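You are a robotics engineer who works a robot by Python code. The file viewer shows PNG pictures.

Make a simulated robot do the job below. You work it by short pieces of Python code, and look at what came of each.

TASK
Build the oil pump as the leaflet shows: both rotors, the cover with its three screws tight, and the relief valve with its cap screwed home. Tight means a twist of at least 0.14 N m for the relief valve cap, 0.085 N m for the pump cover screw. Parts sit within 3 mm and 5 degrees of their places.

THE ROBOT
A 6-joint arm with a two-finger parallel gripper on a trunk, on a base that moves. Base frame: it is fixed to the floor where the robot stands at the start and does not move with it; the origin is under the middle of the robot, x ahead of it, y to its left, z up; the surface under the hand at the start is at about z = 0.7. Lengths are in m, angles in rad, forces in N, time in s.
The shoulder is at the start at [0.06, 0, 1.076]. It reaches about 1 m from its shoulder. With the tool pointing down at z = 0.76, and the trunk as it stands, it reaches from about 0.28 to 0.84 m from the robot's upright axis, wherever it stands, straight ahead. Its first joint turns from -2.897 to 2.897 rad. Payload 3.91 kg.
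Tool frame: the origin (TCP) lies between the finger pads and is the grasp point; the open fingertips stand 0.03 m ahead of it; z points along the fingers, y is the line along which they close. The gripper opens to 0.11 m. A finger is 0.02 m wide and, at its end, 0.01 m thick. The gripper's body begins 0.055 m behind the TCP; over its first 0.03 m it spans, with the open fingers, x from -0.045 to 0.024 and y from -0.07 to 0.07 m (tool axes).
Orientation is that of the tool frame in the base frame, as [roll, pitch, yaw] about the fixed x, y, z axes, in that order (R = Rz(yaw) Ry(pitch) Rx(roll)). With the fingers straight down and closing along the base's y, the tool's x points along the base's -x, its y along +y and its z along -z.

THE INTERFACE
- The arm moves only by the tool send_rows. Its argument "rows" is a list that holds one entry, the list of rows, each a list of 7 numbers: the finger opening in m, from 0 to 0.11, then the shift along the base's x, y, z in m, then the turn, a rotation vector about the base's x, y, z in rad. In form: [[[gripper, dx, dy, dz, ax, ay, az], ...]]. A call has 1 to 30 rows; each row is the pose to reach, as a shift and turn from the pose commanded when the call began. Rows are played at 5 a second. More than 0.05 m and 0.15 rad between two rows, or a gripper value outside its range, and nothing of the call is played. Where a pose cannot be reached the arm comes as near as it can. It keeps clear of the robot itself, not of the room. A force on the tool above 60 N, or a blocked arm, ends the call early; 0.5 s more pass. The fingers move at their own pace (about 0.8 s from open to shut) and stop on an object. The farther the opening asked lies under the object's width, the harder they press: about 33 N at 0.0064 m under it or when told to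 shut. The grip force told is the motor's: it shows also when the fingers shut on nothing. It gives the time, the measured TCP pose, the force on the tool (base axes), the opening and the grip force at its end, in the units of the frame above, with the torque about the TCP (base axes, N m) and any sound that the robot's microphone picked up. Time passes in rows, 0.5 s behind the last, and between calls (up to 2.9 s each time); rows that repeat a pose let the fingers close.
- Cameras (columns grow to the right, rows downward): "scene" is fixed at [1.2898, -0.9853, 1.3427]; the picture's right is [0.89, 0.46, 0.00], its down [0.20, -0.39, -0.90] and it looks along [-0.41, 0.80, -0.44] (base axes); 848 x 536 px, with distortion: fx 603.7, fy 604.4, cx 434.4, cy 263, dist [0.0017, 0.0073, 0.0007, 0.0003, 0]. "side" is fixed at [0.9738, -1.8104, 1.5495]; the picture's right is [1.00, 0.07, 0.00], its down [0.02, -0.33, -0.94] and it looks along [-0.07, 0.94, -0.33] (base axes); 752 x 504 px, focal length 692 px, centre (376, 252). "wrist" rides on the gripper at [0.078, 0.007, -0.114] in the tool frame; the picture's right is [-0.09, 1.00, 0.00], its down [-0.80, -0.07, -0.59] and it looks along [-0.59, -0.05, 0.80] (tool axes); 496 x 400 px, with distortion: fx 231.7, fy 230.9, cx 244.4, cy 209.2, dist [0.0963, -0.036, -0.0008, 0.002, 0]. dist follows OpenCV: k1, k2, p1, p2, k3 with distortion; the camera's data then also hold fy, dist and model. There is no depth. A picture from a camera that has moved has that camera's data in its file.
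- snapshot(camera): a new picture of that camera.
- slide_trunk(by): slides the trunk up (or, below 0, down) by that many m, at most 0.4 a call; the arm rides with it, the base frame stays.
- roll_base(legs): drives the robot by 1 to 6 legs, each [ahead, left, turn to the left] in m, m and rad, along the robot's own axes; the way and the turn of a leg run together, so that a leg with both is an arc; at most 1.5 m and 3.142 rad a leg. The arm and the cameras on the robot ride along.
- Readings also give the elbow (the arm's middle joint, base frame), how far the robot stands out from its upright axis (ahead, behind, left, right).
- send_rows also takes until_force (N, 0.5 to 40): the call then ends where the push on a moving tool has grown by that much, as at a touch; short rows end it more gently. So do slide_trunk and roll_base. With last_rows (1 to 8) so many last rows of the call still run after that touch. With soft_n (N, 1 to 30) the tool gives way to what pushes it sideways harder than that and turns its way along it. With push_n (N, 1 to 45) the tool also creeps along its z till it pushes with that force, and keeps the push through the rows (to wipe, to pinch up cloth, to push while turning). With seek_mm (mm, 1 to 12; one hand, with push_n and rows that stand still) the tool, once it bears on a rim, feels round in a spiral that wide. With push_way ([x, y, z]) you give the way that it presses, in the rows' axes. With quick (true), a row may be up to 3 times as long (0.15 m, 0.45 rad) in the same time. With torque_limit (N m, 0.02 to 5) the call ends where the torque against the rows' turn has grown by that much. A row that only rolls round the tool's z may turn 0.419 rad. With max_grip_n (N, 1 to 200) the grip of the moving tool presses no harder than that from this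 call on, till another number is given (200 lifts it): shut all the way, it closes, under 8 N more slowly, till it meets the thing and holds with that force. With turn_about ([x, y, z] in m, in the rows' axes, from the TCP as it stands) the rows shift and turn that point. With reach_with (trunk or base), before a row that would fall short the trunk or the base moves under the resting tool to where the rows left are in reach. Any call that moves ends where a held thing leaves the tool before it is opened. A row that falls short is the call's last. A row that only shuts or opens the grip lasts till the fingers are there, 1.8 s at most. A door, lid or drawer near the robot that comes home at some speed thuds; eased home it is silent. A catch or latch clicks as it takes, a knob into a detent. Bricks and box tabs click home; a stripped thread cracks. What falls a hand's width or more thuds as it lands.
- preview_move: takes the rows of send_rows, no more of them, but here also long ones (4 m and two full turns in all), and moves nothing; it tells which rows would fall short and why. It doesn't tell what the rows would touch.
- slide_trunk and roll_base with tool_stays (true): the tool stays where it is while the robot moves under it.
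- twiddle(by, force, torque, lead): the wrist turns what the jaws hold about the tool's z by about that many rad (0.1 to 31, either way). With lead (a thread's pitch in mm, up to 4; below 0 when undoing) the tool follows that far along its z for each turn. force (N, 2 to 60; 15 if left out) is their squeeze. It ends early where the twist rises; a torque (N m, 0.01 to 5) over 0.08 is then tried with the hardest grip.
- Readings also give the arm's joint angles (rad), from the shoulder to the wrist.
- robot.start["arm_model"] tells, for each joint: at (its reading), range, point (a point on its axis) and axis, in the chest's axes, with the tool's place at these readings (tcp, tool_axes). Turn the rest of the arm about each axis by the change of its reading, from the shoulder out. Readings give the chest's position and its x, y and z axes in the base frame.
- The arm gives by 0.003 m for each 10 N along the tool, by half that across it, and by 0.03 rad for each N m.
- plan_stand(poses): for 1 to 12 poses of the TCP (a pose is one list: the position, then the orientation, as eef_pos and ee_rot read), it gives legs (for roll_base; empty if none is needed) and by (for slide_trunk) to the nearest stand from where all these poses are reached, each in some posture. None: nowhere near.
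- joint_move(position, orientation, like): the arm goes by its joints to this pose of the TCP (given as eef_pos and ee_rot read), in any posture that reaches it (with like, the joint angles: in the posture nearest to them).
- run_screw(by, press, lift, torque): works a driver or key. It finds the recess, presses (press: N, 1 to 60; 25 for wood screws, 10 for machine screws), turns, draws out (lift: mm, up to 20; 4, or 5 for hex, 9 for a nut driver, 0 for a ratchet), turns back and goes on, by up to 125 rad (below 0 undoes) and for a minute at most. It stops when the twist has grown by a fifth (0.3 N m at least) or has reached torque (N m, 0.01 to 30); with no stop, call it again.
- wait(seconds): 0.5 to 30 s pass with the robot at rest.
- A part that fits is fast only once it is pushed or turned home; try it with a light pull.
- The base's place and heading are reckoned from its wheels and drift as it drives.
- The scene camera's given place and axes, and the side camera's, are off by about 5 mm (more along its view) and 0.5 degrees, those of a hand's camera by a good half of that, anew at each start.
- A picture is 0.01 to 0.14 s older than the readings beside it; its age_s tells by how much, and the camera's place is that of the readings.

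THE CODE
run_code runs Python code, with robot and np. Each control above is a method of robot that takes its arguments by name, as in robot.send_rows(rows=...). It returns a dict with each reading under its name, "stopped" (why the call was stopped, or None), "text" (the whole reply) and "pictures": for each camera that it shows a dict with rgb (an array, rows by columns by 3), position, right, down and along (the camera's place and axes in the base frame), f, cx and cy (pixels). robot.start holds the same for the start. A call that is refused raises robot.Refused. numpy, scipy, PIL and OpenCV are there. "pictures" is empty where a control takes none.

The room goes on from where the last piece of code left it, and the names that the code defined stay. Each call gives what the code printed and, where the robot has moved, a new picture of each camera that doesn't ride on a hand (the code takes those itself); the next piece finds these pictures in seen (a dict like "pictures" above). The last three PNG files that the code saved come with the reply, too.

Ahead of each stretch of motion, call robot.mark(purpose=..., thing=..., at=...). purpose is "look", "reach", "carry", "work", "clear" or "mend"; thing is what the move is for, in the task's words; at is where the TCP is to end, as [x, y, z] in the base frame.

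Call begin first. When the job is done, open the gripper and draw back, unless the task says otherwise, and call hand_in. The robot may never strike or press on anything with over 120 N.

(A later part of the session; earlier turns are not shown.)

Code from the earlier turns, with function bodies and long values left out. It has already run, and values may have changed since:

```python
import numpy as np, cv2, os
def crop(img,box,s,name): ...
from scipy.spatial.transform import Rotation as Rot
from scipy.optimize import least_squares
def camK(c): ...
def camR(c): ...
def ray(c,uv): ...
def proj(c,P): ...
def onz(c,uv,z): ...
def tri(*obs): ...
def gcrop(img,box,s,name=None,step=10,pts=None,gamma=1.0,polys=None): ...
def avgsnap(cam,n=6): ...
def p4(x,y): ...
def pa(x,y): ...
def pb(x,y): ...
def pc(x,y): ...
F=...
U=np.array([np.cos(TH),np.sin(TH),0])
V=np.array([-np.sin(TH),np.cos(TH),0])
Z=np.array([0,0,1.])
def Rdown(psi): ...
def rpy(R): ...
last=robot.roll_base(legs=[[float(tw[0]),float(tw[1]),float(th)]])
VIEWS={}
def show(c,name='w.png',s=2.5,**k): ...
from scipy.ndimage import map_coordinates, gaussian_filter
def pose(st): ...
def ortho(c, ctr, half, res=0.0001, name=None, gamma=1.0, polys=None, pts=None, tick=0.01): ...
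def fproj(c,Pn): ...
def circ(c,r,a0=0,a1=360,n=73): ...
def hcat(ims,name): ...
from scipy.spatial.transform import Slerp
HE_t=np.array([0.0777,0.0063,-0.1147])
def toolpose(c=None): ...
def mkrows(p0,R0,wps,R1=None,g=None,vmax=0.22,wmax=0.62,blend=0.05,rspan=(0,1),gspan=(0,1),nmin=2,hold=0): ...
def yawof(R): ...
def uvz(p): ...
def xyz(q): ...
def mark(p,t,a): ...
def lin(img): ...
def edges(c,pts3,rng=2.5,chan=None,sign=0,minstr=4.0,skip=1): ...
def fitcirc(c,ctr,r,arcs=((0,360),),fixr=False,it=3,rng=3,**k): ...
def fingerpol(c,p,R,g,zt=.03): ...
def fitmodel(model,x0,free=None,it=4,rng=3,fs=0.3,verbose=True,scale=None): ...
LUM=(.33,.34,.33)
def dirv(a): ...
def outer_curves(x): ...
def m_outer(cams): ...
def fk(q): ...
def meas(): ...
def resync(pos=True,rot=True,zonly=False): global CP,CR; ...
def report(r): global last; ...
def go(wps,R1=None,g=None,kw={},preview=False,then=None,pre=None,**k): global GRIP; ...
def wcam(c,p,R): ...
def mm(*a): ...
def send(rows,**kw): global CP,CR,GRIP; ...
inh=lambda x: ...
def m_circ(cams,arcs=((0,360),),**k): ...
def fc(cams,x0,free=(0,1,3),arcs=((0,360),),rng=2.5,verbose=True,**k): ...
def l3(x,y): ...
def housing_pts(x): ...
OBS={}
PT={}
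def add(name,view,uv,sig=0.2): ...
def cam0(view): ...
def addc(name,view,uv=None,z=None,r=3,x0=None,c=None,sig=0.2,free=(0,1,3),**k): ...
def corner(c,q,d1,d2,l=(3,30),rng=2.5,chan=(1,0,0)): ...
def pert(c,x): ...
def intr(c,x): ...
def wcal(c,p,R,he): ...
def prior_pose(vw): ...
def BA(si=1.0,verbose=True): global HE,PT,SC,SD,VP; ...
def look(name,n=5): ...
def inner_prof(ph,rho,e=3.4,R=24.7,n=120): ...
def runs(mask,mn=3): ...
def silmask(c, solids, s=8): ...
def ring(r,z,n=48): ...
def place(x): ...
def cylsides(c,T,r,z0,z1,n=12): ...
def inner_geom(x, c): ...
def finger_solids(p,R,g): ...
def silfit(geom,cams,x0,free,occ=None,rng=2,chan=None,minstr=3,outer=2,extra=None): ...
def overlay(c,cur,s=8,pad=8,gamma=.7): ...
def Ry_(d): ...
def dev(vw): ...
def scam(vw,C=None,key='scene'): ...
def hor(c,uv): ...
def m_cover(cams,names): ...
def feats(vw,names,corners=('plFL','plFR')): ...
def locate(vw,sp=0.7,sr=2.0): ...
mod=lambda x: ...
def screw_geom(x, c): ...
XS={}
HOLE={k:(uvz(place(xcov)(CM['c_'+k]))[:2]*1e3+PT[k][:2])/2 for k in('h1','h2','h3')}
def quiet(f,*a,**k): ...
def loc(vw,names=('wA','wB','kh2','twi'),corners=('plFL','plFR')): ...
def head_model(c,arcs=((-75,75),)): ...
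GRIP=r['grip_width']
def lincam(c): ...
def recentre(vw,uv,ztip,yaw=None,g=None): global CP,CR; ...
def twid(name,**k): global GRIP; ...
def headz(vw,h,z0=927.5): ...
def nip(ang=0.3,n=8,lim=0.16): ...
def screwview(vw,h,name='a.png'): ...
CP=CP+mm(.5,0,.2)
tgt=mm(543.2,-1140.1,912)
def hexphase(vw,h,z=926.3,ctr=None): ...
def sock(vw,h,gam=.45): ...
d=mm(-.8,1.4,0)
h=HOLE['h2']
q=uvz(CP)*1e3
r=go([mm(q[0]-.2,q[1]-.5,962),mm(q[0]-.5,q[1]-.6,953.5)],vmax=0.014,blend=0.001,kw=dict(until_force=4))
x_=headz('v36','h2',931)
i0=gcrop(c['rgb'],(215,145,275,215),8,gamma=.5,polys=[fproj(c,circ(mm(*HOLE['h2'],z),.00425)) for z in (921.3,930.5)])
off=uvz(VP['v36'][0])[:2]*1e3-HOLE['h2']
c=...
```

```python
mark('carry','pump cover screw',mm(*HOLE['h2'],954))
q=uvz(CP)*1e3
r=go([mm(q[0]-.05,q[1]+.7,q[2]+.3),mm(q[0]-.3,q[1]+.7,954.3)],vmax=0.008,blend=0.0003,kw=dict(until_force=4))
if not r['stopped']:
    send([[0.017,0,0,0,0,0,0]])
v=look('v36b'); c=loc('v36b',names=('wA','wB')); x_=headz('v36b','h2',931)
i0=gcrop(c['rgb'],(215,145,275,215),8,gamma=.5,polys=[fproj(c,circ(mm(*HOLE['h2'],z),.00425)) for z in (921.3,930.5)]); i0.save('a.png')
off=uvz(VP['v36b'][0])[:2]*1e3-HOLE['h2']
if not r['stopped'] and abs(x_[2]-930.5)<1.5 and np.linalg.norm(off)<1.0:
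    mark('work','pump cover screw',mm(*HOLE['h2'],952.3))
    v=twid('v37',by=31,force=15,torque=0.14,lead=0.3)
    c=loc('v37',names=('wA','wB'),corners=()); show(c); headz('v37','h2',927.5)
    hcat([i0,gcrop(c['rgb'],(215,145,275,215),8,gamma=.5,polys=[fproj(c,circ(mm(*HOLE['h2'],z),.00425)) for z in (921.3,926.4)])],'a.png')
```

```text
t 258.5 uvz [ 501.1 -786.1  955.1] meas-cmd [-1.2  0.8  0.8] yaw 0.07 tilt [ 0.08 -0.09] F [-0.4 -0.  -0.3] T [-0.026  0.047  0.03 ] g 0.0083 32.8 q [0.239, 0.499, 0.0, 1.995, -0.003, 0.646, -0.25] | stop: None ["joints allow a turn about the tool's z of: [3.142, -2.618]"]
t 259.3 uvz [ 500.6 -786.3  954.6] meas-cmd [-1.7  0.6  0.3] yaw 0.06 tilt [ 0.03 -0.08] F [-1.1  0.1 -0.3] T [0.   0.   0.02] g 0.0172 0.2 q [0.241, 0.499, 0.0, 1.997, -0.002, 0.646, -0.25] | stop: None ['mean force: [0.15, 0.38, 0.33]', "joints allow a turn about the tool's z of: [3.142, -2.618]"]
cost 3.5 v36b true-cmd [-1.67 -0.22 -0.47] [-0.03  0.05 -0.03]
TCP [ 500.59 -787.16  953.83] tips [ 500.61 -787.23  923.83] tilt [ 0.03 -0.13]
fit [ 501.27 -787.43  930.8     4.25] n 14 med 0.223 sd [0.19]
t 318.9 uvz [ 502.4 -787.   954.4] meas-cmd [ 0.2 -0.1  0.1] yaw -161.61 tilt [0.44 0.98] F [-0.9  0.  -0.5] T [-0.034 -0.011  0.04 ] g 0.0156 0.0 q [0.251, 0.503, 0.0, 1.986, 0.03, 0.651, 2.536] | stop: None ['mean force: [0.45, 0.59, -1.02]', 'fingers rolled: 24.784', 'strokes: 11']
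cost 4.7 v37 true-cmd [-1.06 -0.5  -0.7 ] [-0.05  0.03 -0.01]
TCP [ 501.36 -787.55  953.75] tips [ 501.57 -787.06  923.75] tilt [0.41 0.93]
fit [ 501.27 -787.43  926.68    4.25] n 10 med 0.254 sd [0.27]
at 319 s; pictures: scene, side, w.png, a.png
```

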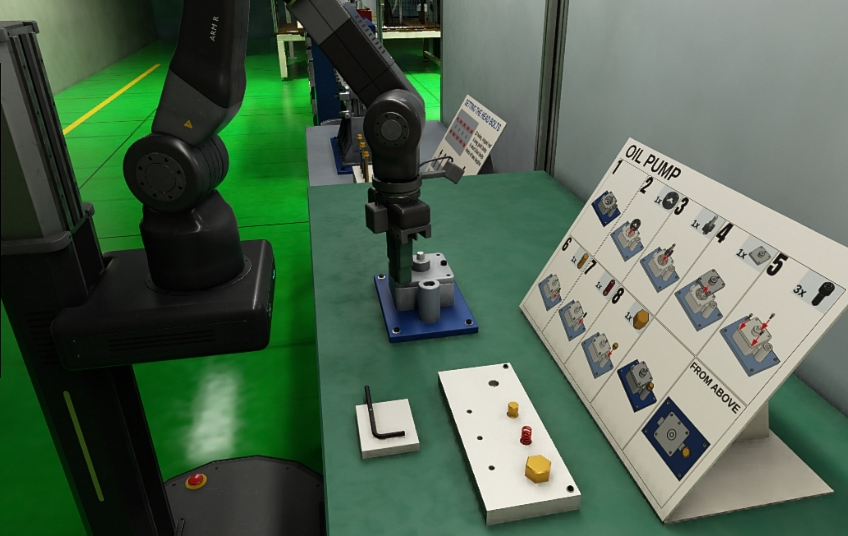

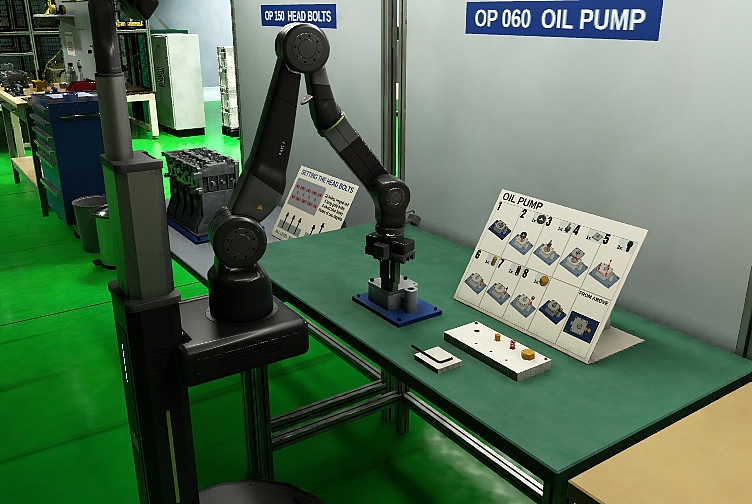

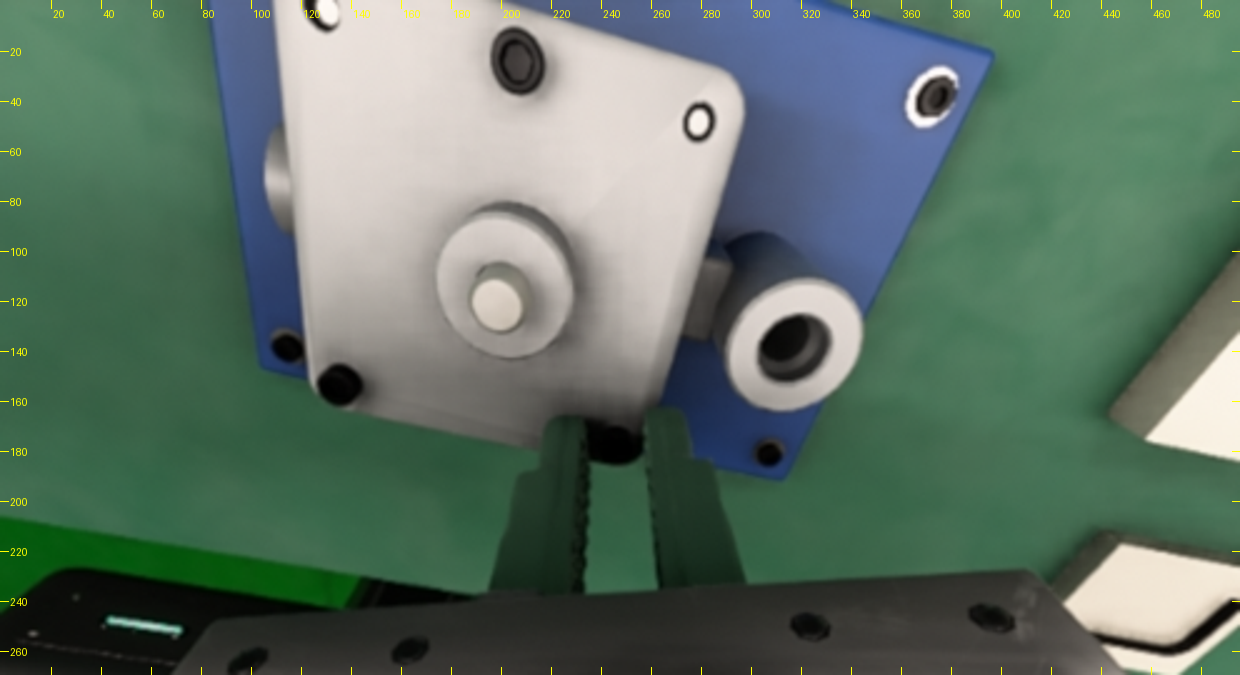

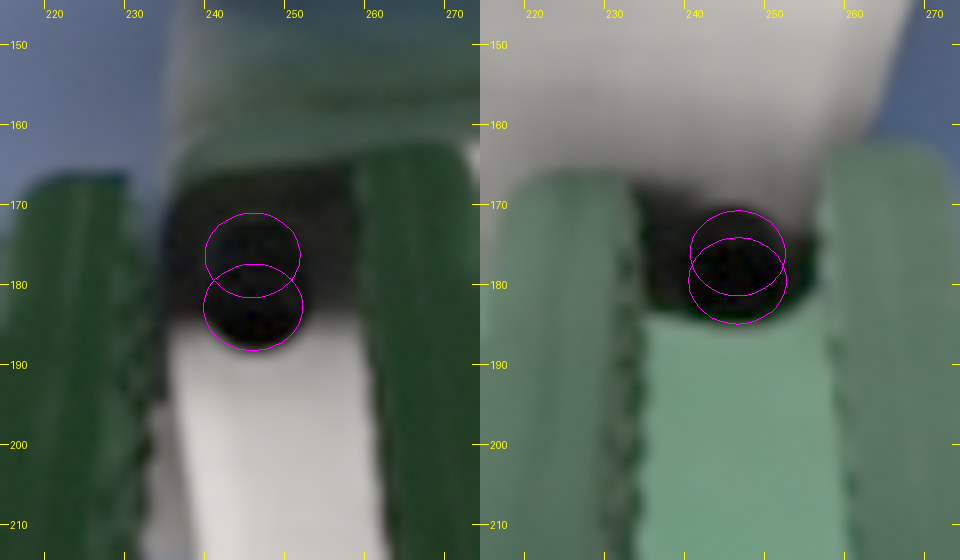

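```python
quiet(feats,'v37',['twi'],()); locate('v37')
hexphase('v37','h3'); i0=sock('v37','h3')
mark('work','pump cover screw',mm(*HOLE['h2'],952.3))
CP,CR=VP['v37'][0].copy(),VP['v37'][1].copy()
go(mm(501.3,-787.25,952.7),Ry_(-40),wmax=0.7)
v=twid('v38',by=6,force=15,torque=0.14,lead=0.3)
c=loc('v38',names=('wA','wB'),corners=()); show(c); headz('v38','h2',927.5)
hcat([i0,gcrop(c['rgb'],(215,145,275,215),8,gamma=.5,polys=[fproj(c,circ(mm(*HOLE['h2'],z),.00425)) for z in (921.3,926.4)])],'a.png')
```

```text
cost 17.9 v37 true-cmd [-1.24 -0.63 -0.62] [-0.02 -0.04 -0.06]
v37 h3 r 2.88 ctr [ 576.33 -749.58] amp 0.048 corner dir -12.5
t 323.2 uvz [ 502.7 -786.4  951.9] meas-cmd [ 1.4  0.9 -0.8] yaw -39.85 tilt [ 0.21 -0.  ] F [-0.4  0.5 -0.9] T [ 0.022 -0.005  0.   ] g 0.0156 0.0 q [0.239, 0.506, 0.0, 1.995, 0.0, 0.637, 0.447] | stop: None ["joints allow a turn about the tool's z of: [2.443, -3.316]"]
t 343.7 uvz [ 501.8 -786.6  952.8] meas-cmd [0.5 0.6 0.1] yaw -143.32 tilt [-0.51 -0.19] F [-0.2  1.  -0.5] T [-0.016  0.013  0.02 ] g 0.016 0.0 q [0.236, 0.508, 0.0, 1.991, -0.009, 0.649, 2.265] | stop: None ['mean force: [0.95, 0.71, 1.27]', 'fingers rolled: 6.004', 'strokes: 5']
cost 2.2 v38 true-cmd [-0.23 -0.01 -0.54] [-0.04  0.   -0.1 ]
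TCP [ 501.53 -786.64  952.29] tips [ 501.26 -786.76  922.29] tilt [-0.51 -0.24]
fit [ 501.27 -787.43  926.51    4.25] n 13 med 0.099 sd [0.16]
at 344 s; pictures: scene, side, w.png, a.png
```

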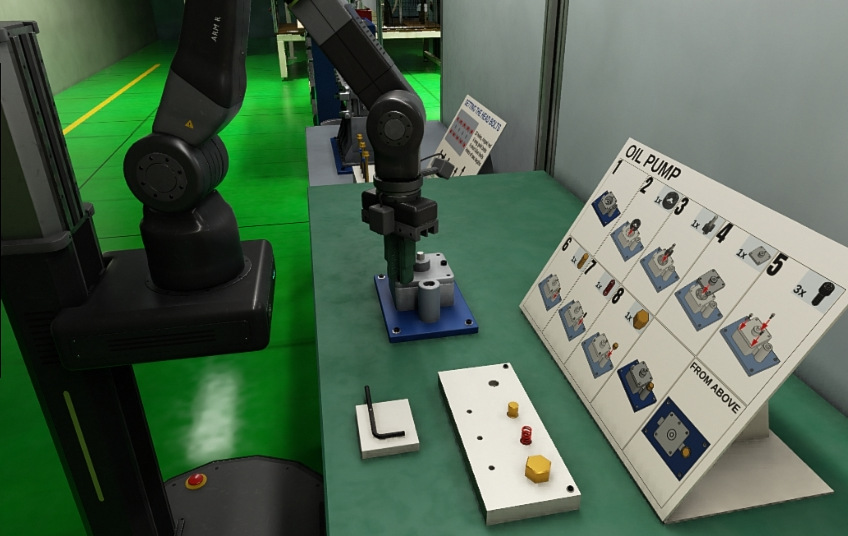

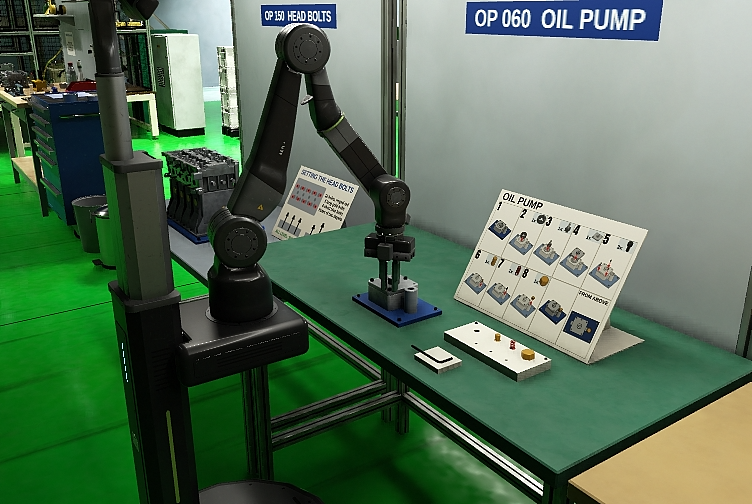

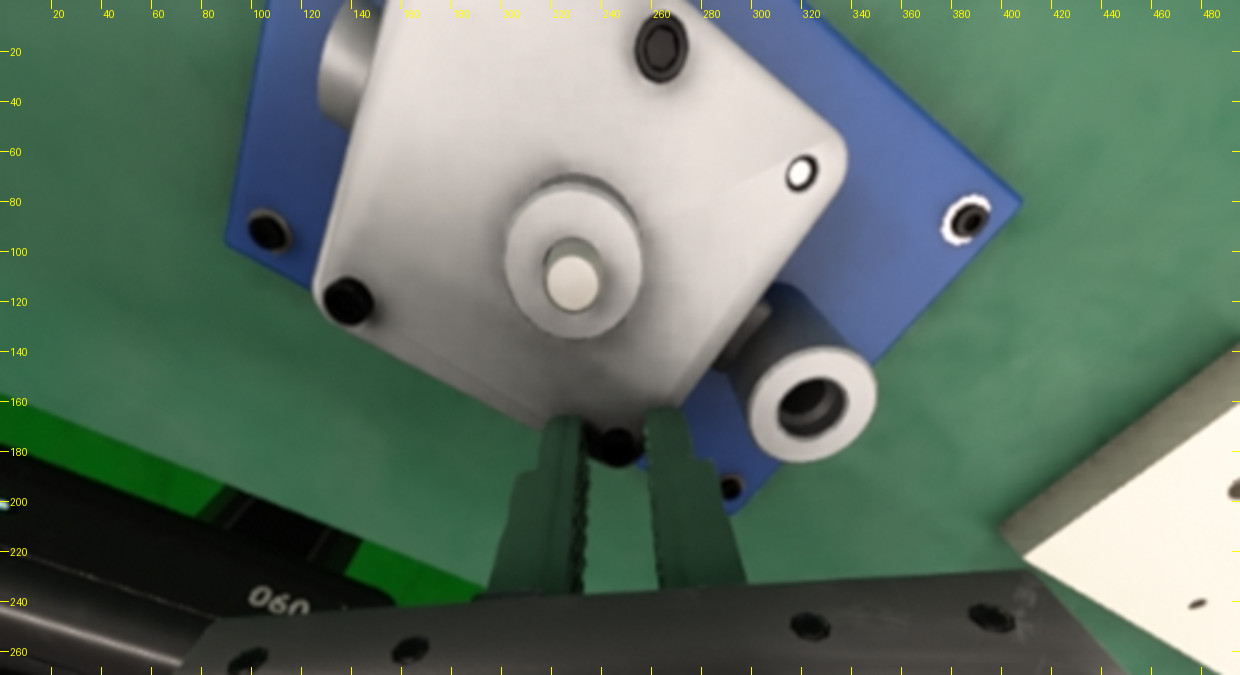

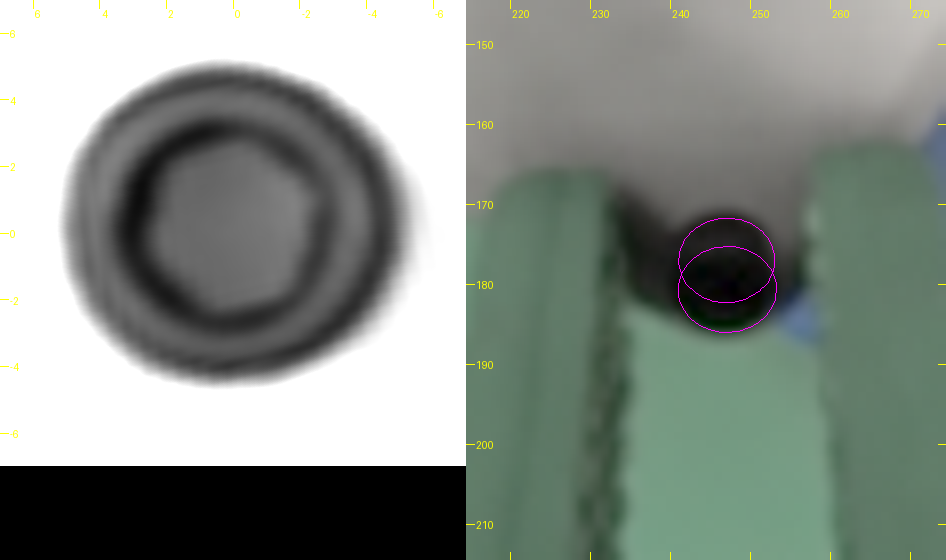

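```python
quiet(feats,'v38',['twi'],()); locate('v38'); hexphase('v38','h3')
c21,c28,c34=[VIEWS[k]['c'] for k in('v21','v28','v34')]
KB={}
for nm,d1,d2,obs in (('kbBR',-U,V,((c21,(186,71.5)),(c28,(260.5,64)),(SC,F['kbBR'][0]))),('kbBL',-U,-V,((c21,(327.5,55)),(c28,(410.5,44.5)),(SC,F['kbBL'][0])))):
    q,e=tri(*[(c,corner(c,onz(c,uv,.8705),d1,d2,l=(2,10) if c is not SC else (3,30),rng=2)) for c,uv in obs]); KB[nm]=uvz(q)*1e3; print(nm,KB[nm],e)
print('short end',uvz(tri((c21,(207.5,36.3)),(c28,(291.5,26.8)),(SC,(403.8,433)))[0])*1e3)
def hexring(r):
    a=np.radians(np.arange(6)*60); return r*np.cos(a),r*np.sin(a)
def key_geom_T(T,L,Sh,af):
    # key frame: origin at the corner, long arm +y, short arm +x, flat up
    a,b=hexring(af/np.sqrt(3)); Rb=8.
    A0=np.c_[a,np.full(6,Rb),b];A1=np.c_[a,np.full(6,L),b];B0=np.c_[np.full(6,Rb),a,b];B1=np.c_[np.full(6,Sh),a,b]
    bend=[np.c_[Rb-(Rb-a)*np.cos(t),Rb-(Rb-a)*np.sin(t),b] for t in np.linspace(0,np.pi/2,5)]
    sol=[(T(A0),T(A1)),(T(B0),T(B1))]+[(T(bend[i]),T(bend[i+1])) for i in range(4)]
    seg=lambda p,q,n,m=.03:T(p+np.linspace(m,1-m,n)[:,None]*(q-p))
    cur=[seg(A0[i],A1[i],40) for i in range(6)]+[seg(B0[i],B1[i],20) for i in range(6)]+[seg(A1[i-1],A1[i],4,.2) for i in range(6)]+[seg(B1[i-1],B1[i],4,.2) for i in range(6)]
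    return sol,cur
def key_geom(x,c): return key_geom_T(place(x),*x[6:9])
zk=np.mean([KB[k][2] for k in KB])+2.5
xk,cur=silfit(key_geom,[SC,SD],[430,-1064,zk,0,0,0,93,33,5],free=[0,1,3,6,7,8],chan=LUM)
hcat([overlay(SC,cur,10),overlay(SD,cur,10)],'a.png')
print('table z', PT['oA'][2]-21.5, uvz(tri((c21,(366,127.5)),(SC,p4(434,610)))[0]))
Rc=np.array(last['chest axes']).T; Rc=Rot.from_euler('z',np.arctan2(Rc[1,0],Rc[0,0])).as_matrix(); pc_=np.array([0.5001,-0.4174,1.0752])
def fkw(q): a,b=fk(q); return Rc@a+pc_,Rc@b
def ik(p,R,q0):
    idx=[0,1,3,4,5,6]
    def f(y):
        q=np.zeros(7);q[idx]=y;a,b=fkw(q); return np.r_[a-p,0.3*Rot.from_matrix(b@R.T).as_rotvec()]
    s=least_squares(f,np.array(q0)[idx]); q=np.zeros(7);q[idx]=s.x; return q,np.linalg.norm(s.fun)
def rotV(d): return Rot.from_rotvec(V*np.radians(d)).as_matrix()
def rotZ(d): return Rot.from_euler('z',d,degrees=True).as_matrix()
Rpick=rotV(-30)@Ry_(90); print('pick axes',[uvz(Rpick[:,i]).round(2) for i in range(3)])
gk=mm(430,-992,zk); ppick=gk-Rpick[:,2]*.024
q,e=ik(ppick,Rpick,[1.2,.5,0,2,0,.7,-2.7]); print('pick',q.round(2),e)
q,e=ik(ppick-Rpick[:,2]*.05,Rpick,q); print('pre',q.round(2),e)
q,e=ik(ppick+.1*Z,Rpick,q); print('lift',q.round(2),e)
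tipT=Rpick.T@(mm(463,-1064,zk)-ppick); print('tip in tool',tipT)
Ruse=rotV(90)@Rpick; print([uvz(Ruse[:,i]).round(2) for i in range(3)])
for h in('h1','h2','h3'):
    q0=[0,.6,0,1.7,0,1.7,-1.6]
    for d in (-50,-30,-10,10,30,50,70):
        R=rotZ(d)@Ruse; p=mm(*HOLE[h],924)-R@tipT; q,e=ik(p,R,q0); print(h,d,q.round(2),round(e,4),'wrist',(uvz(p-R[:,2]*.205)*1e3).round(0),'cam',(uvz(p+R@HE_t)*1e3).round(0))
print(uvz(tri((SC,F['leafTL'][0]),(SD,F['leafTL'][1]))[0]),uvz(tri((SC,F['leafL'][0]),(SD,F['leafL'][1]))[0]))
```

```text
cost 12.3 v38 true-cmd [-0.6  -0.18 -0.36] [-0.01 -0.14 -0.19]
v38 h3 r 2.88 ctr [ 576.04 -749.73] amp 0.051 corner dir -14.4
kbBR [  477.4114 -1080.0975   870.5473] [array([-0.7 ,  0.12]), array([ 0.92, -0.88]), array([0.32, 0.1 ])]
kbBL [  477.0604 -1001.3766   870.1948] [array([-0.6 ,  0.42]), array([ 1.45, -1.36]), array([0.33, 0.12])]
short end [  463.0564 -1064.6147   873.3437]
fit [  429.86 -1063.81   872.87    -0.07     0.       0.      92.19    33.42     4.81] n 293 med 0.183 sd [0.11 0.1  0.12 0.32 0.16 0.08]
table z 858.5051671837026 [ 0.5219 -0.9675  0.8623]
pick axes [array([ 0., -1.,  0.]), array([-0.87, -0.  , -0.5 ]), array([ 0.5 , -0.  , -0.87])]
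pick [ 1.11  0.74  0.    1.8   0.96  0.58 -3.51] 4.764163990812011e-12
pre [ 1.16  0.62  0.    1.83  0.85  0.66 -3.42] 7.664925325297961e-10
lift [ 1.08  0.49  0.    1.79  0.72  0.73 -3.18] 6.1991536302533045e-09
tip in tool [ 0.072  -0.0286  0.0405]
[array([ 0., -1., -0.]), array([-0.5 , -0.  ,  0.87]), array([-0.87, -0.  , -0.5 ])]
h1 -50 [ 0.23  0.92  0.    1.38  0.55  1.76 -1.11] 0.0 wrist [ 683. -819. 1072.] cam [ 572. -807. 1032.]
h1 -30 [ 0.08  0.93  0.    1.39  0.38  1.81 -1.25] 0.0 wrist [ 708. -750. 1072.] cam [ 599. -777. 1032.]
h1 -10 [-0.06  0.93  0.    1.45  0.2   1.8  -1.41] 0.0 wrist [ 709. -677. 1072.] cam [ 615. -739. 1032.]
h1 10 [-0.21  0.9   0.    1.56  0.02  1.73 -1.56] 0.0 wrist [ 684. -608. 1072.] cam [ 617. -699. 1032.]
h1 30 [-0.34  0.85  0.    1.72 -0.16  1.61 -1.67] 0.0 wrist [ 636. -552. 1072.] cam [ 605. -660. 1032.]
h1 50 [-0.47  0.8   0.    1.91 -0.35  1.45 -1.74] 0.0 wrist [ 573. -515. 1072.] cam [ 580. -627. 1032.]
h1 70 [-0.58  0.76  0.    2.12 -0.58  1.26 -1.74] 0.0 wrist [ 501. -502. 1072.] cam [ 546. -605. 1032.]
h2 -50 [ 0.36  0.97  0.    1.29  0.45  1.84 -1.17] 0.0 wrist [ 684. -893. 1072.] cam [ 572. -881. 1032.]
h2 -30 [ 0.22  0.97  0.    1.33  0.27  1.86 -1.34] 0.0 wrist [ 709. -824. 1072.] cam [ 600. -851. 1032.]
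h2 -10 [ 0.08  0.94  0.    1.43  0.08  1.81 -1.51] 0.0 wrist [ 709. -751. 1072.] cam [ 615. -813. 1032.]
h2 10 [-0.06  0.9   0.    1.58 -0.11  1.71 -1.65] 0.0 wrist [ 684. -682. 1072.] cam [ 617. -773. 1032.]
h2 30 [-0.18  0.85  0.    1.76 -0.3   1.55 -1.75] 0.0 wrist [ 637. -626. 1072.] cam [ 605. -734. 1032.]
h2 50 [-0.29  0.79  0.    1.98 -0.52  1.36 -1.78] 0.0 wrist [ 574. -589. 1072.] cam [ 581. -701. 1032.]
h2 70 [-0.35  0.74  0.    2.22 -0.81  1.17 -1.72] 0.0 wrist [ 501. -576. 1072.] cam [ 547. -679. 1032.]
h3 -50 [ 0.26  1.05  0.    1.08  0.55  1.92 -1.03] 0.0 wrist [ 759. -855. 1072.] cam [ 647. -843. 1032.]
h3 -30 [ 0.13  1.06  0.    1.09  0.36  1.98 -1.22] 0.0 wrist [ 784. -787. 1072.] cam [ 675. -813. 1032.]
h3 -10 [ 0.01  1.04  0.    1.18  0.15  1.96 -1.43] 0.0 wrist [ 784. -713. 1072.] cam [ 690. -776. 1032.]
h3 10 [-0.12  1.    0.    1.32 -0.06  1.87 -1.62] 0.0 wrist [ 759. -644. 1072.] cam [ 692. -735. 1032.]
h3 30 [-0.23  0.94  0.    1.51 -0.27  1.72 -1.77] 0.0 wrist [ 712. -588. 1072.] cam [ 680. -696. 1032.]
h3 50 [-0.32  0.87  0.    1.73 -0.48  1.52 -1.85] 0.0 wrist [ 648. -551. 1072.] cam [ 656. -664. 1032.]
h3 70 [-0.39  0.81  0.    1.97 -0.74  1.31 -1.85] 0.0 wrist [ 576. -539. 1072.] cam [ 621. -642. 1032.]
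[ 0.8386 -0.802   1.1231] [ 0.6852 -0.8082  0.8658]
at 344 s; pictures: a.png
```

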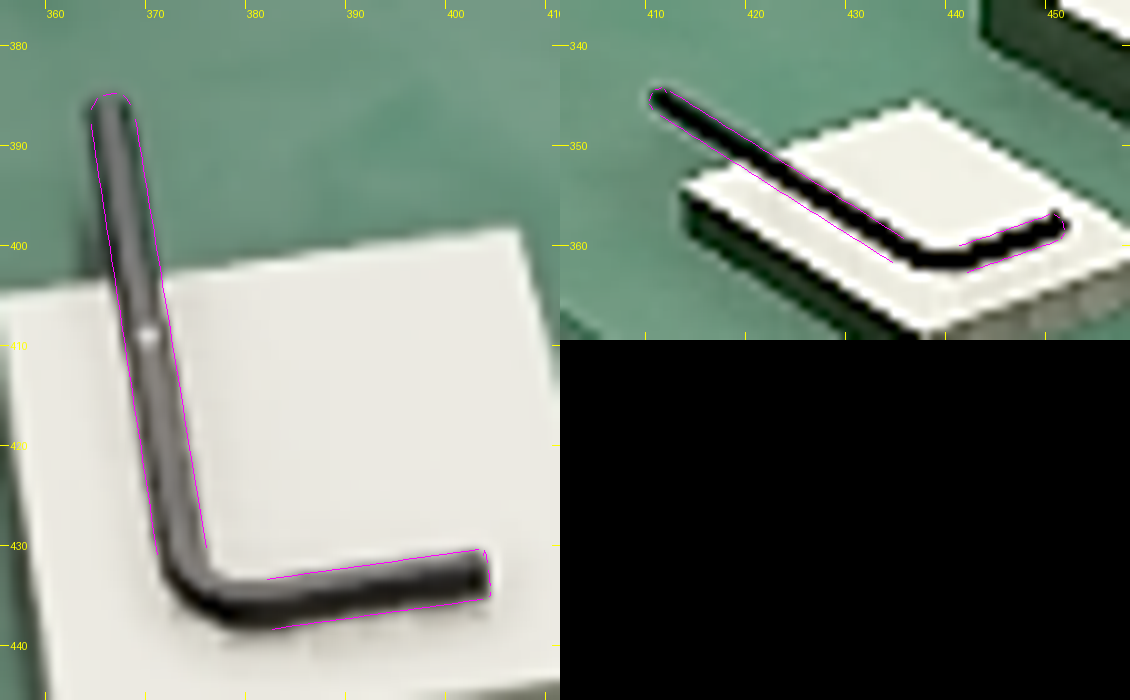

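```python
CP,CR=VP['v38'][0].copy(),VP['v38'][1].copy()
mark('reach','hex key',ppick)
go([CP+0.018*Z,mm(440,-835,966)],Ry_(-146),blend=0.01,rspan=(.3,1),vmax=0.15)
v=look('v39',10); c=loc('v39',names=('wB',),corners=('plFR',)); show(c)
hexphase('v39','h2'); sock('v39','h2').save('a.png')
```

```text
t 345.6 uvz [ 440.5 -834.4  967.2] meas-cmd [0.5 0.6 1.2] yaw -145.56 tilt [0.1  0.06] F [-0.4 -0.3  0.4] T [-0.022  0.005 -0.02 ] g 0.016 0.1 q [0.442, 0.424, 0.0, 2.059, 0.003, 0.656, 2.087] | stop: None ["joints allow a turn about the tool's z of: [0.873, -5.061]"]
cost 1.3 v39 true-cmd [0.39 0.64 0.62] [ 0.05 -0.06  0.25]
TCP [ 440.39 -834.36  966.62] tips [ 440.43 -834.33  936.62] tilt [0.06 0.05]
v39 h2 r 2.81 ctr [ 501.78 -787.14] amp 0.042 corner dir -9.3
at 346 s; pictures: scene, side, w.png, a.png
```

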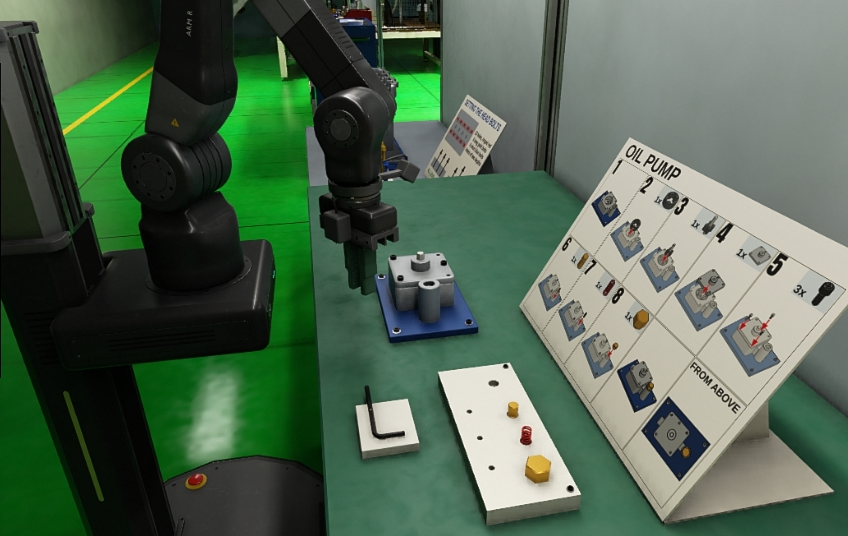

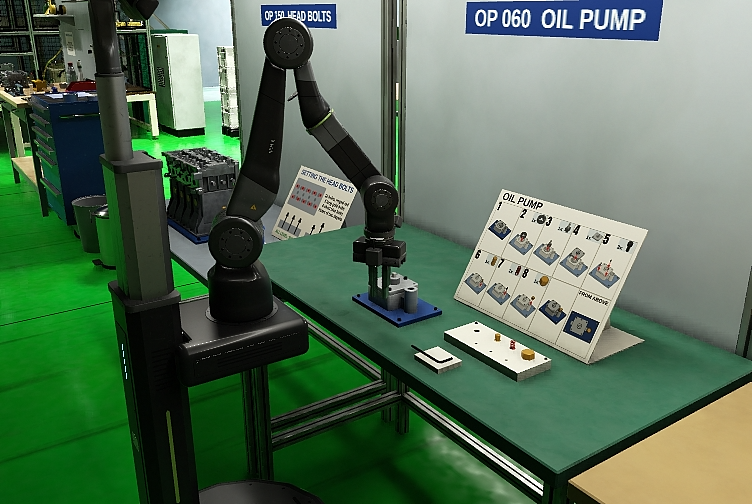

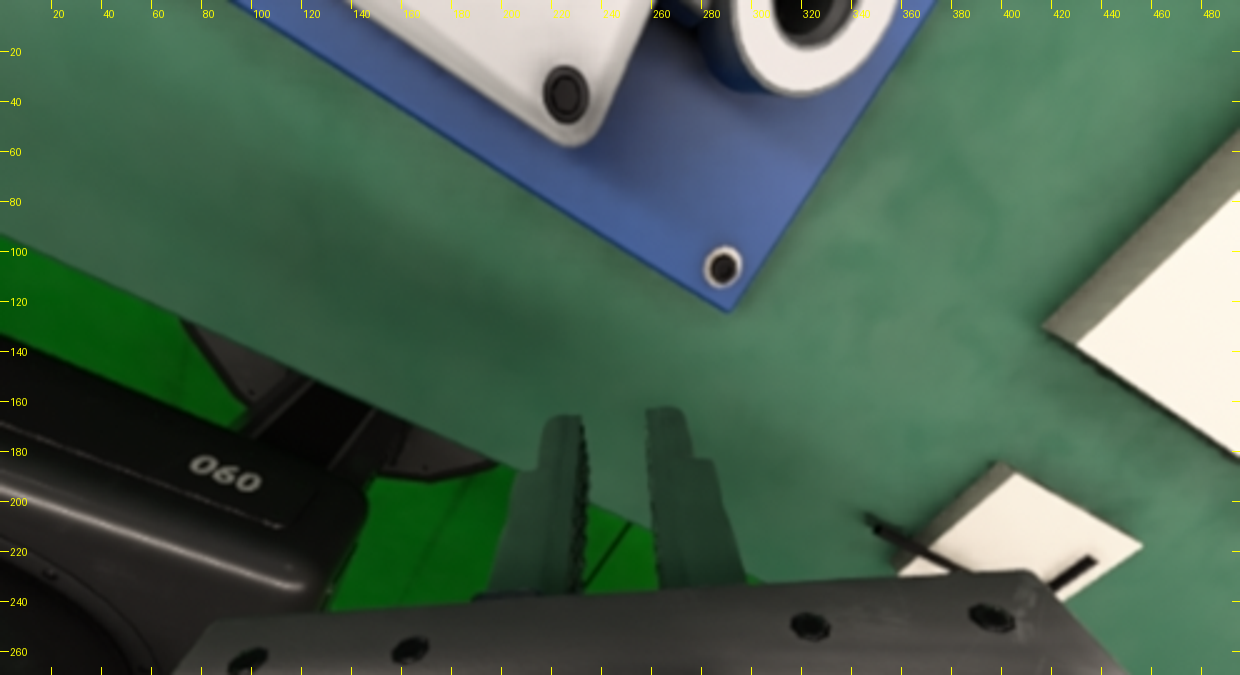

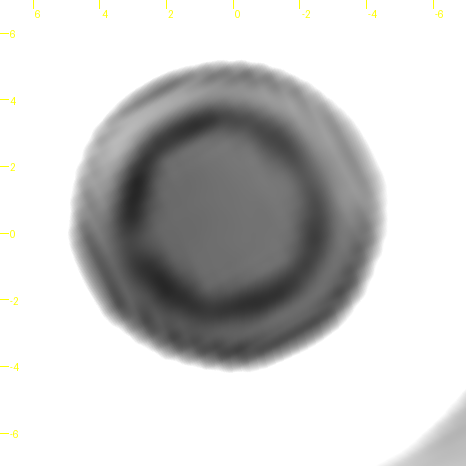

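```python
def pathrows(Ps,Rs,g=None,vmax=0.2,wmax=0.66,ta=0.5):
    Ps=np.array(Ps); RR=Rot.from_matrix(np.array(Rs))
    dt=np.maximum(np.linalg.norm(np.diff(Ps,axis=0),axis=1)/vmax,(RR[1:]*RR[:-1].inv()).magnitude()/wmax)+1e-9
    s=np.r_[0,np.cumsum(dt)]; T=s[-1]; ta=min(ta,max(T,.2)); n=max(2,int(np.ceil((T+ta)*5)))
    tt=np.linspace(0,n/5,n*20+1); vel=np.minimum(1,np.minimum(tt,n/5-tt)/ta); fr=np.r_[0,np.cumsum((vel[1:]+vel[:-1])/2)]; fr=np.minimum((fr/fr[-1])[20::20],1)
    sl=Slerp(s,RR); g1=GRIP if g is None else g
    return [(GRIP+(g1-GRIP)*f,np.array([np.interp(f*T,s,Ps[:,k]) for k in range(3)]),sl(f*T).as_matrix()) for f in fr]
def torows(ab):
    rows=[];prev=np.zeros(3)
    for g,p,R in ab:
        rv=Rot.from_matrix(R@CR.T).as_rotvec(); a=np.linalg.norm(rv)
        if a>1e-6:
            alt=rv/a*(a-2*np.pi)
            if np.linalg.norm(alt-prev)<np.linalg.norm(rv-prev): rv=alt
        prev=rv; rows.append([float(x) for x in (g,*(p-CP),*rv)])
    return rows
def play(ab,**kw):
    for i in range(0,len(ab),30):
        r=send(torows(ab[i:i+30]),**kw)
        if r['stopped']: break
    return r
def jpath(qa,qb,n=60):
    o=[fkw(qa+(qb-qa)*t) for t in np.linspace(0,1,n)]; return [a for a,b in o],[b for a,b in o]
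gk=mm(429.9,-989.3,872.9); ppick=gk-Rpick[:,2]*.024; ppre=ppick-Rpick[:,2]*.022
qa,_=ik(CP,CR,last['joint angles']); qb,_=ik(ppre,Rpick,[1.13,.68,0,1.8,.9,.62,2.8]); print(qa.round(2),qb.round(2))
Ps,Rs=jpath(qa,qb); print([(uvz(p+R[:,2]*.03)*1e3).round(0) for p,R in list(zip(Ps,Rs))[::10]])
ab=pathrows(Ps,Rs,g=0.0125); pv=robot.preview_move(rows=[torows(ab)])['text']; print(len(ab),pv)
if 'every row' in pv:
    mark('reach','hex key',ppick)
    play(ab)
    v=look('v40'); w=v['w']; show(w)
    gcrop(v['s']['rgb'],(320,330,430,465),7,'a.png',gamma=.6)
```

```text
[ 0.44  0.43  0.    2.06 -0.    0.65  2.1 ] [1.13 0.68 0.   1.82 0.92 0.61 2.81]
[array([ 440., -835.,  936.]), array([ 437., -850.,  924.]), array([ 437., -869.,  914.]), array([ 437., -892.,  905.]), array([ 435., -920.,  898.]), array([ 431., -954.,  891.])]
20 every row is in reach
t 350.4 uvz [ 407.8 -989.6  913.6] meas-cmd [ 0.9 -0.3  0.8] yaw 90.24 tilt [28.4  -0.01] F [0.6 0.1 0.8] T [0.02  0.009 0.   ] g 0.013 0.1 q [1.124, 0.679, 0.0, 1.822, 0.908, 0.604, 2.819] | stop: None ["joints allow a turn about the tool's z of: [0.175, -5.76]"]
at 350 s; pictures: scene, side, w.png, a.png
```

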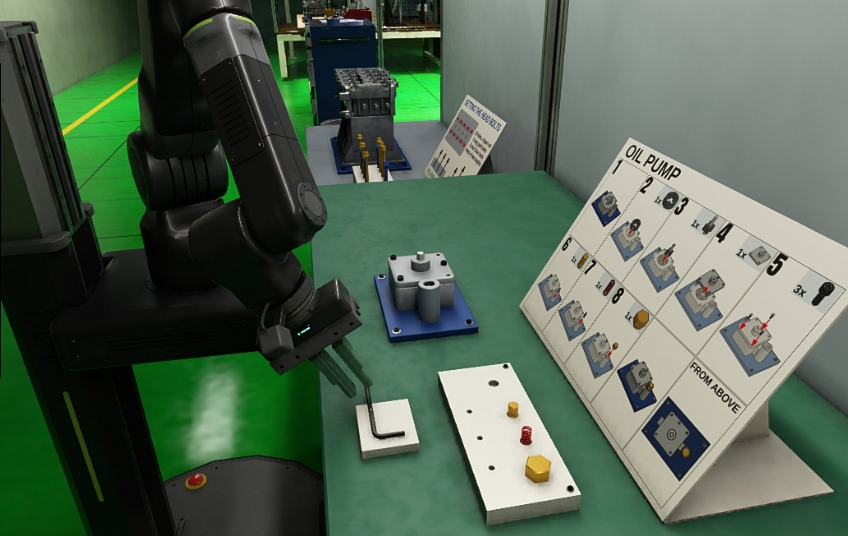

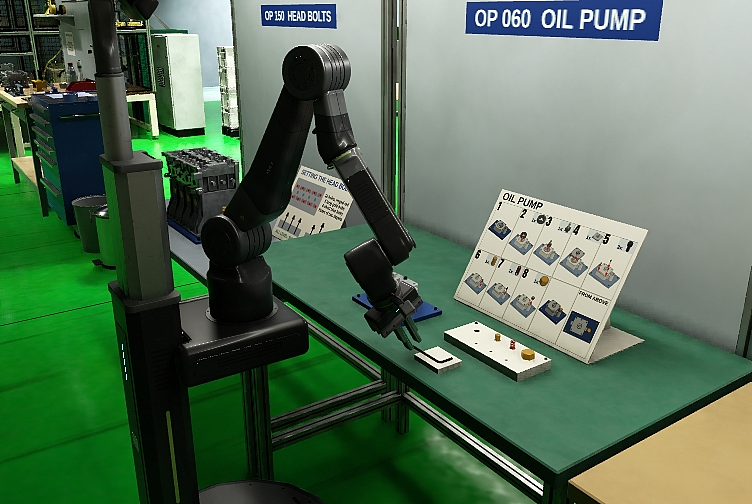

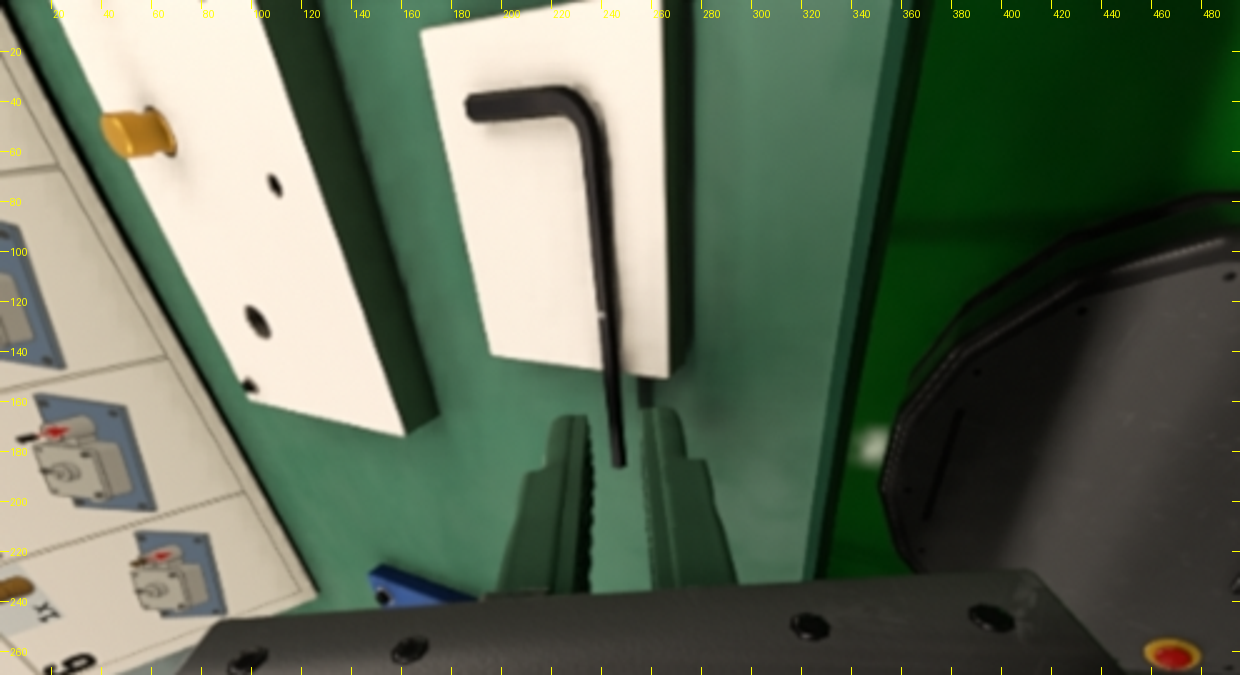

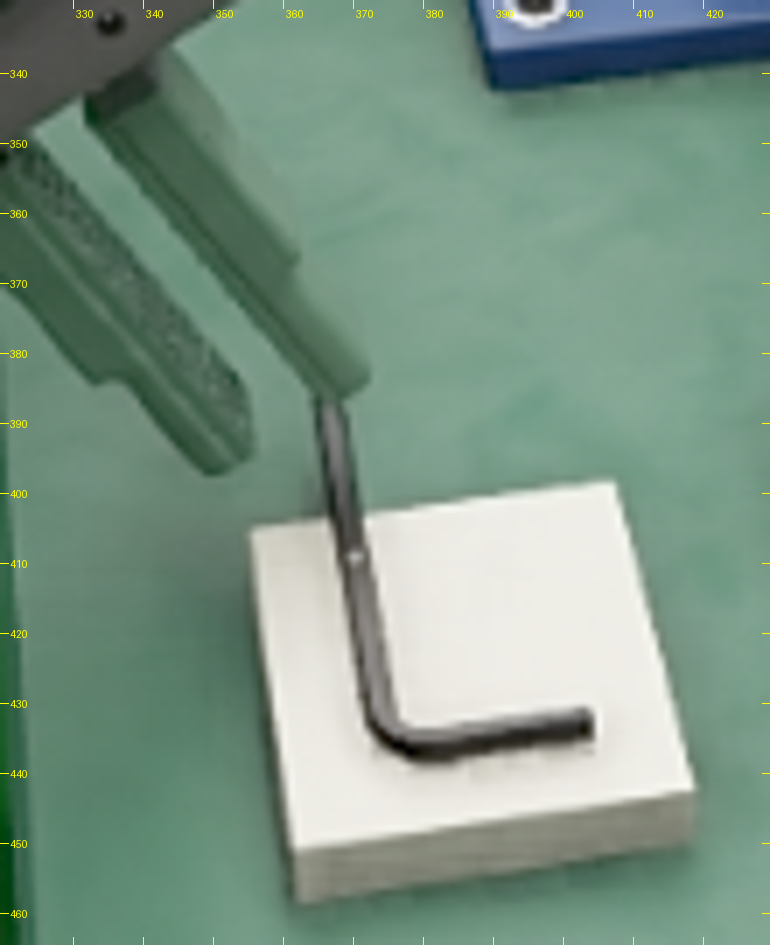

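```python
PT.update(KB); w=v['w']
for nm,d1,d2 in (('kbBR',-U,V),('kbBL',-U,-V)): add(nm,'v40',corner(w,mm(PT[nm]),d1,d2,l=(3,25),rng=3),.4)
c=loc('v40',names=(),corners=('trFL','trBL'))
xk,cur=silfit(key_geom,[c,SC],xk,free=[0,1,2,3,6,7,8],chan=LUM)
hcat([overlay(c,cur,6),overlay(SC,cur,10)],'a.png')
p,R=VP['v40']; T=place(xk)
print('key axis in tool',[(R.T@(T([0,s,0])-p)*1e3).round(2) for s in (0,64,74,84,xk[6])])
q=corner(c,onz(c,(267,150.3),.8704),U,-V,l=(2,10),rng=2); print('block corner',uvz(onz(c,q,.8704))*1e3,uvz(tri((c,q),(SC,(355.3,404.7)))[0])*1e3)
print('tray bottom',uvz(tri((c,(175.3,165)),(VIEWS['v39']['c'],(416,130)),(c21,(366,127.5)))[0])*1e3)
print('block bottom',uvz(tri((SC,(361.7,458.8)),(SD,pa(588,655)))[0])*1e3,uvz(tri((SC,(361.2,451.2)),(SD,pa(589,627)))[0])*1e3)
```

```text
cost 7.7 v40 true-cmd [0.08 0.73 0.35] [-0.08  0.23  0.18]
TCP [ 406.98 -988.57  913.08] tips [ 421.87 -988.57  887.04] tilt [28.45  0.01]
fit [  429.78 -1064.92   873.79    -0.       0.       0.      91.93    33.11     4.79] n 331 med 0.121 sd [0.07 0.03 0.07 0.06 0.12 0.11 0.03]
key axis in tool [array([76.36, -0.02, 45.4 ]), array([12.36, -0.24, 45.42]), array([ 2.36, -0.27, 45.42]), array([-7.64, -0.31, 45.43]), array([-15.57,  -0.34,  45.43])]
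block corner [  413.3553 -1002.362    870.4   ] [  412.9708 -1002.8082   871.752 ]
tray bottom [ 521.7622 -967.5671  860.0876]
block bottom [  412.9816 -1081.8958   861.0763] [  413.0796 -1081.7041   871.66  ]
at 350 s; pictures: a.png
```

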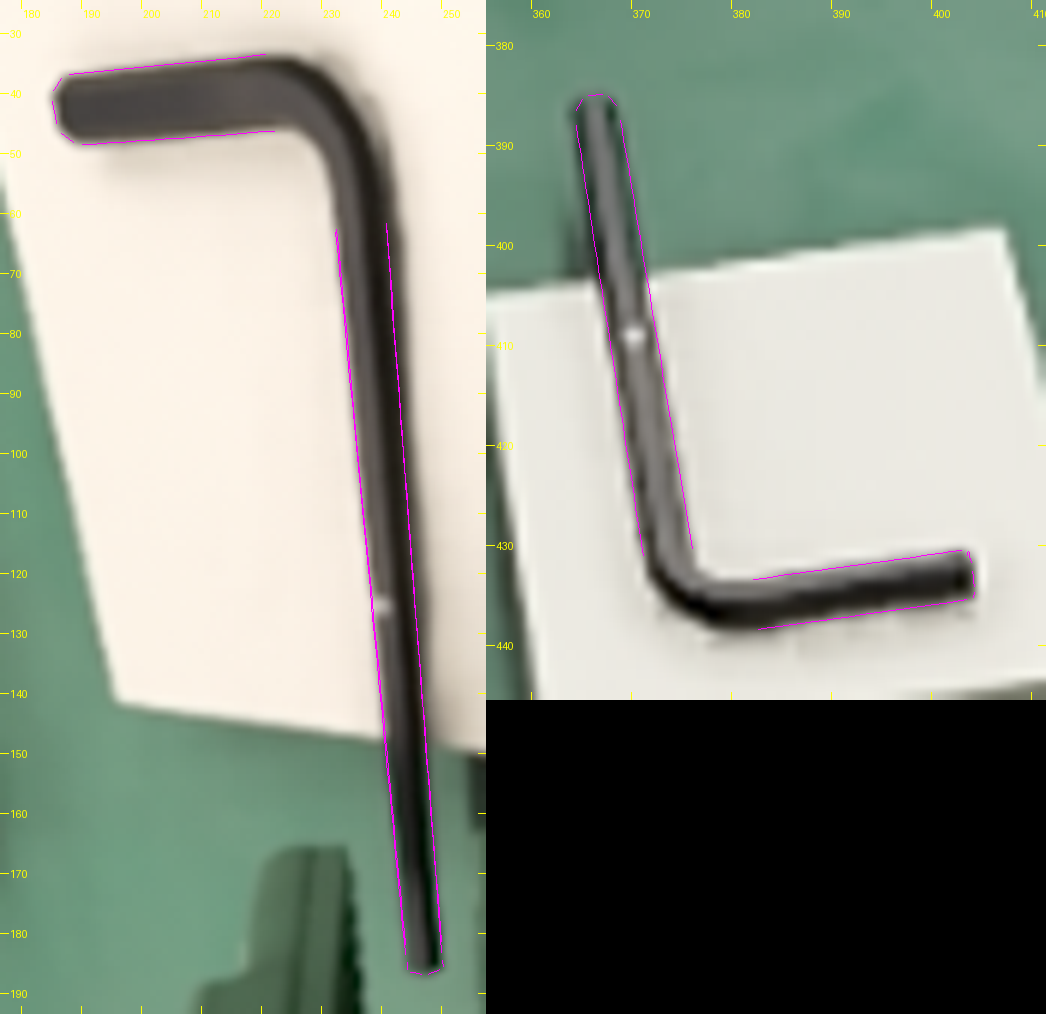

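```python
tgt=CP+R@np.array([1.3,-.27,21.1])/1e3
mark('reach','hex key',tgt)
r=go(tgt,vmax=0.022,kw=dict(until_force=5))
if not r['stopped']:
    send([[0.0,0,0,0,0,0,0]],max_grip_n=200)
    KEYHOME=(CP.copy(),CR.copy())
    v=look('v41'); w=v['w']
    xk41,cur=silfit(key_geom,[w],xk,free=[0,1,2,3],chan=LUM,occ=finger_solids(CP,CR,.005)); print('corner in hand',inh(xk41))
    if 0.003<last['grip_width']<0.0065:
        mark('carry','hex key',CP+0.03*Z)
        go(CP+0.03*Z,vmax=0.05)
        v=look('v42'); show(v['w'])
        gcrop(v['s']['rgb'],(320,330,430,465),7,'a.png',gamma=.6)
```

```text
t 352.5 uvz [ 418.7 -990.6  895.1] meas-cmd [1.  0.  0.5] yaw 90.24 tilt [28.39 -0.01] F [-0.4 -0.7 -0.1] T [-0.016  0.013 -0.01 ] g 0.013 0.1 q [1.105, 0.733, 0.0, 1.805, 0.958, 0.572, 2.779] | stop: None ["joints allow a turn about the tool's z of: [0.175, -5.76]"]
t 353.3 uvz [ 419.1 -989.6  894.4] meas-cmd [ 1.5  1.  -0.1] yaw 90.2 tilt [28.8  -0.18] F [0.  0.  1.8] T [-0.051  0.016  0.04 ] g 0.0041 32.9 q [1.11, 0.733, 0.0, 1.806, 0.976, 0.576, 2.756] | stop: None ['mean force: [0.11, 0.17, 0.51]', "joints allow a turn about the tool's z of: [0.175, -5.76]"]
fit [  430.41 -1065.08   872.08    -0.25     0.       0.      91.93    33.11     4.79] n 72 med 0.109 sd [0.14 0.07 0.21 0.13]
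corner in hand [74.49  0.16 25.86]
t 355.0 uvz [ 417.6 -990.5  924.3] meas-cmd [-0.   0.1 -0.3] yaw 90.13 tilt [28.76 -0.19] F [ 0.3 -0.3 -0.7] T [0.034 0.011 0.01 ] g 0.0041 33.2 q [1.1, 0.656, 0.0, 1.812, 0.892, 0.614, 2.868] | stop: None ["joints allow a turn about the tool's z of: [0.0, -5.76]"]
at 355 s; pictures: scene, side, w.png, a.png
```

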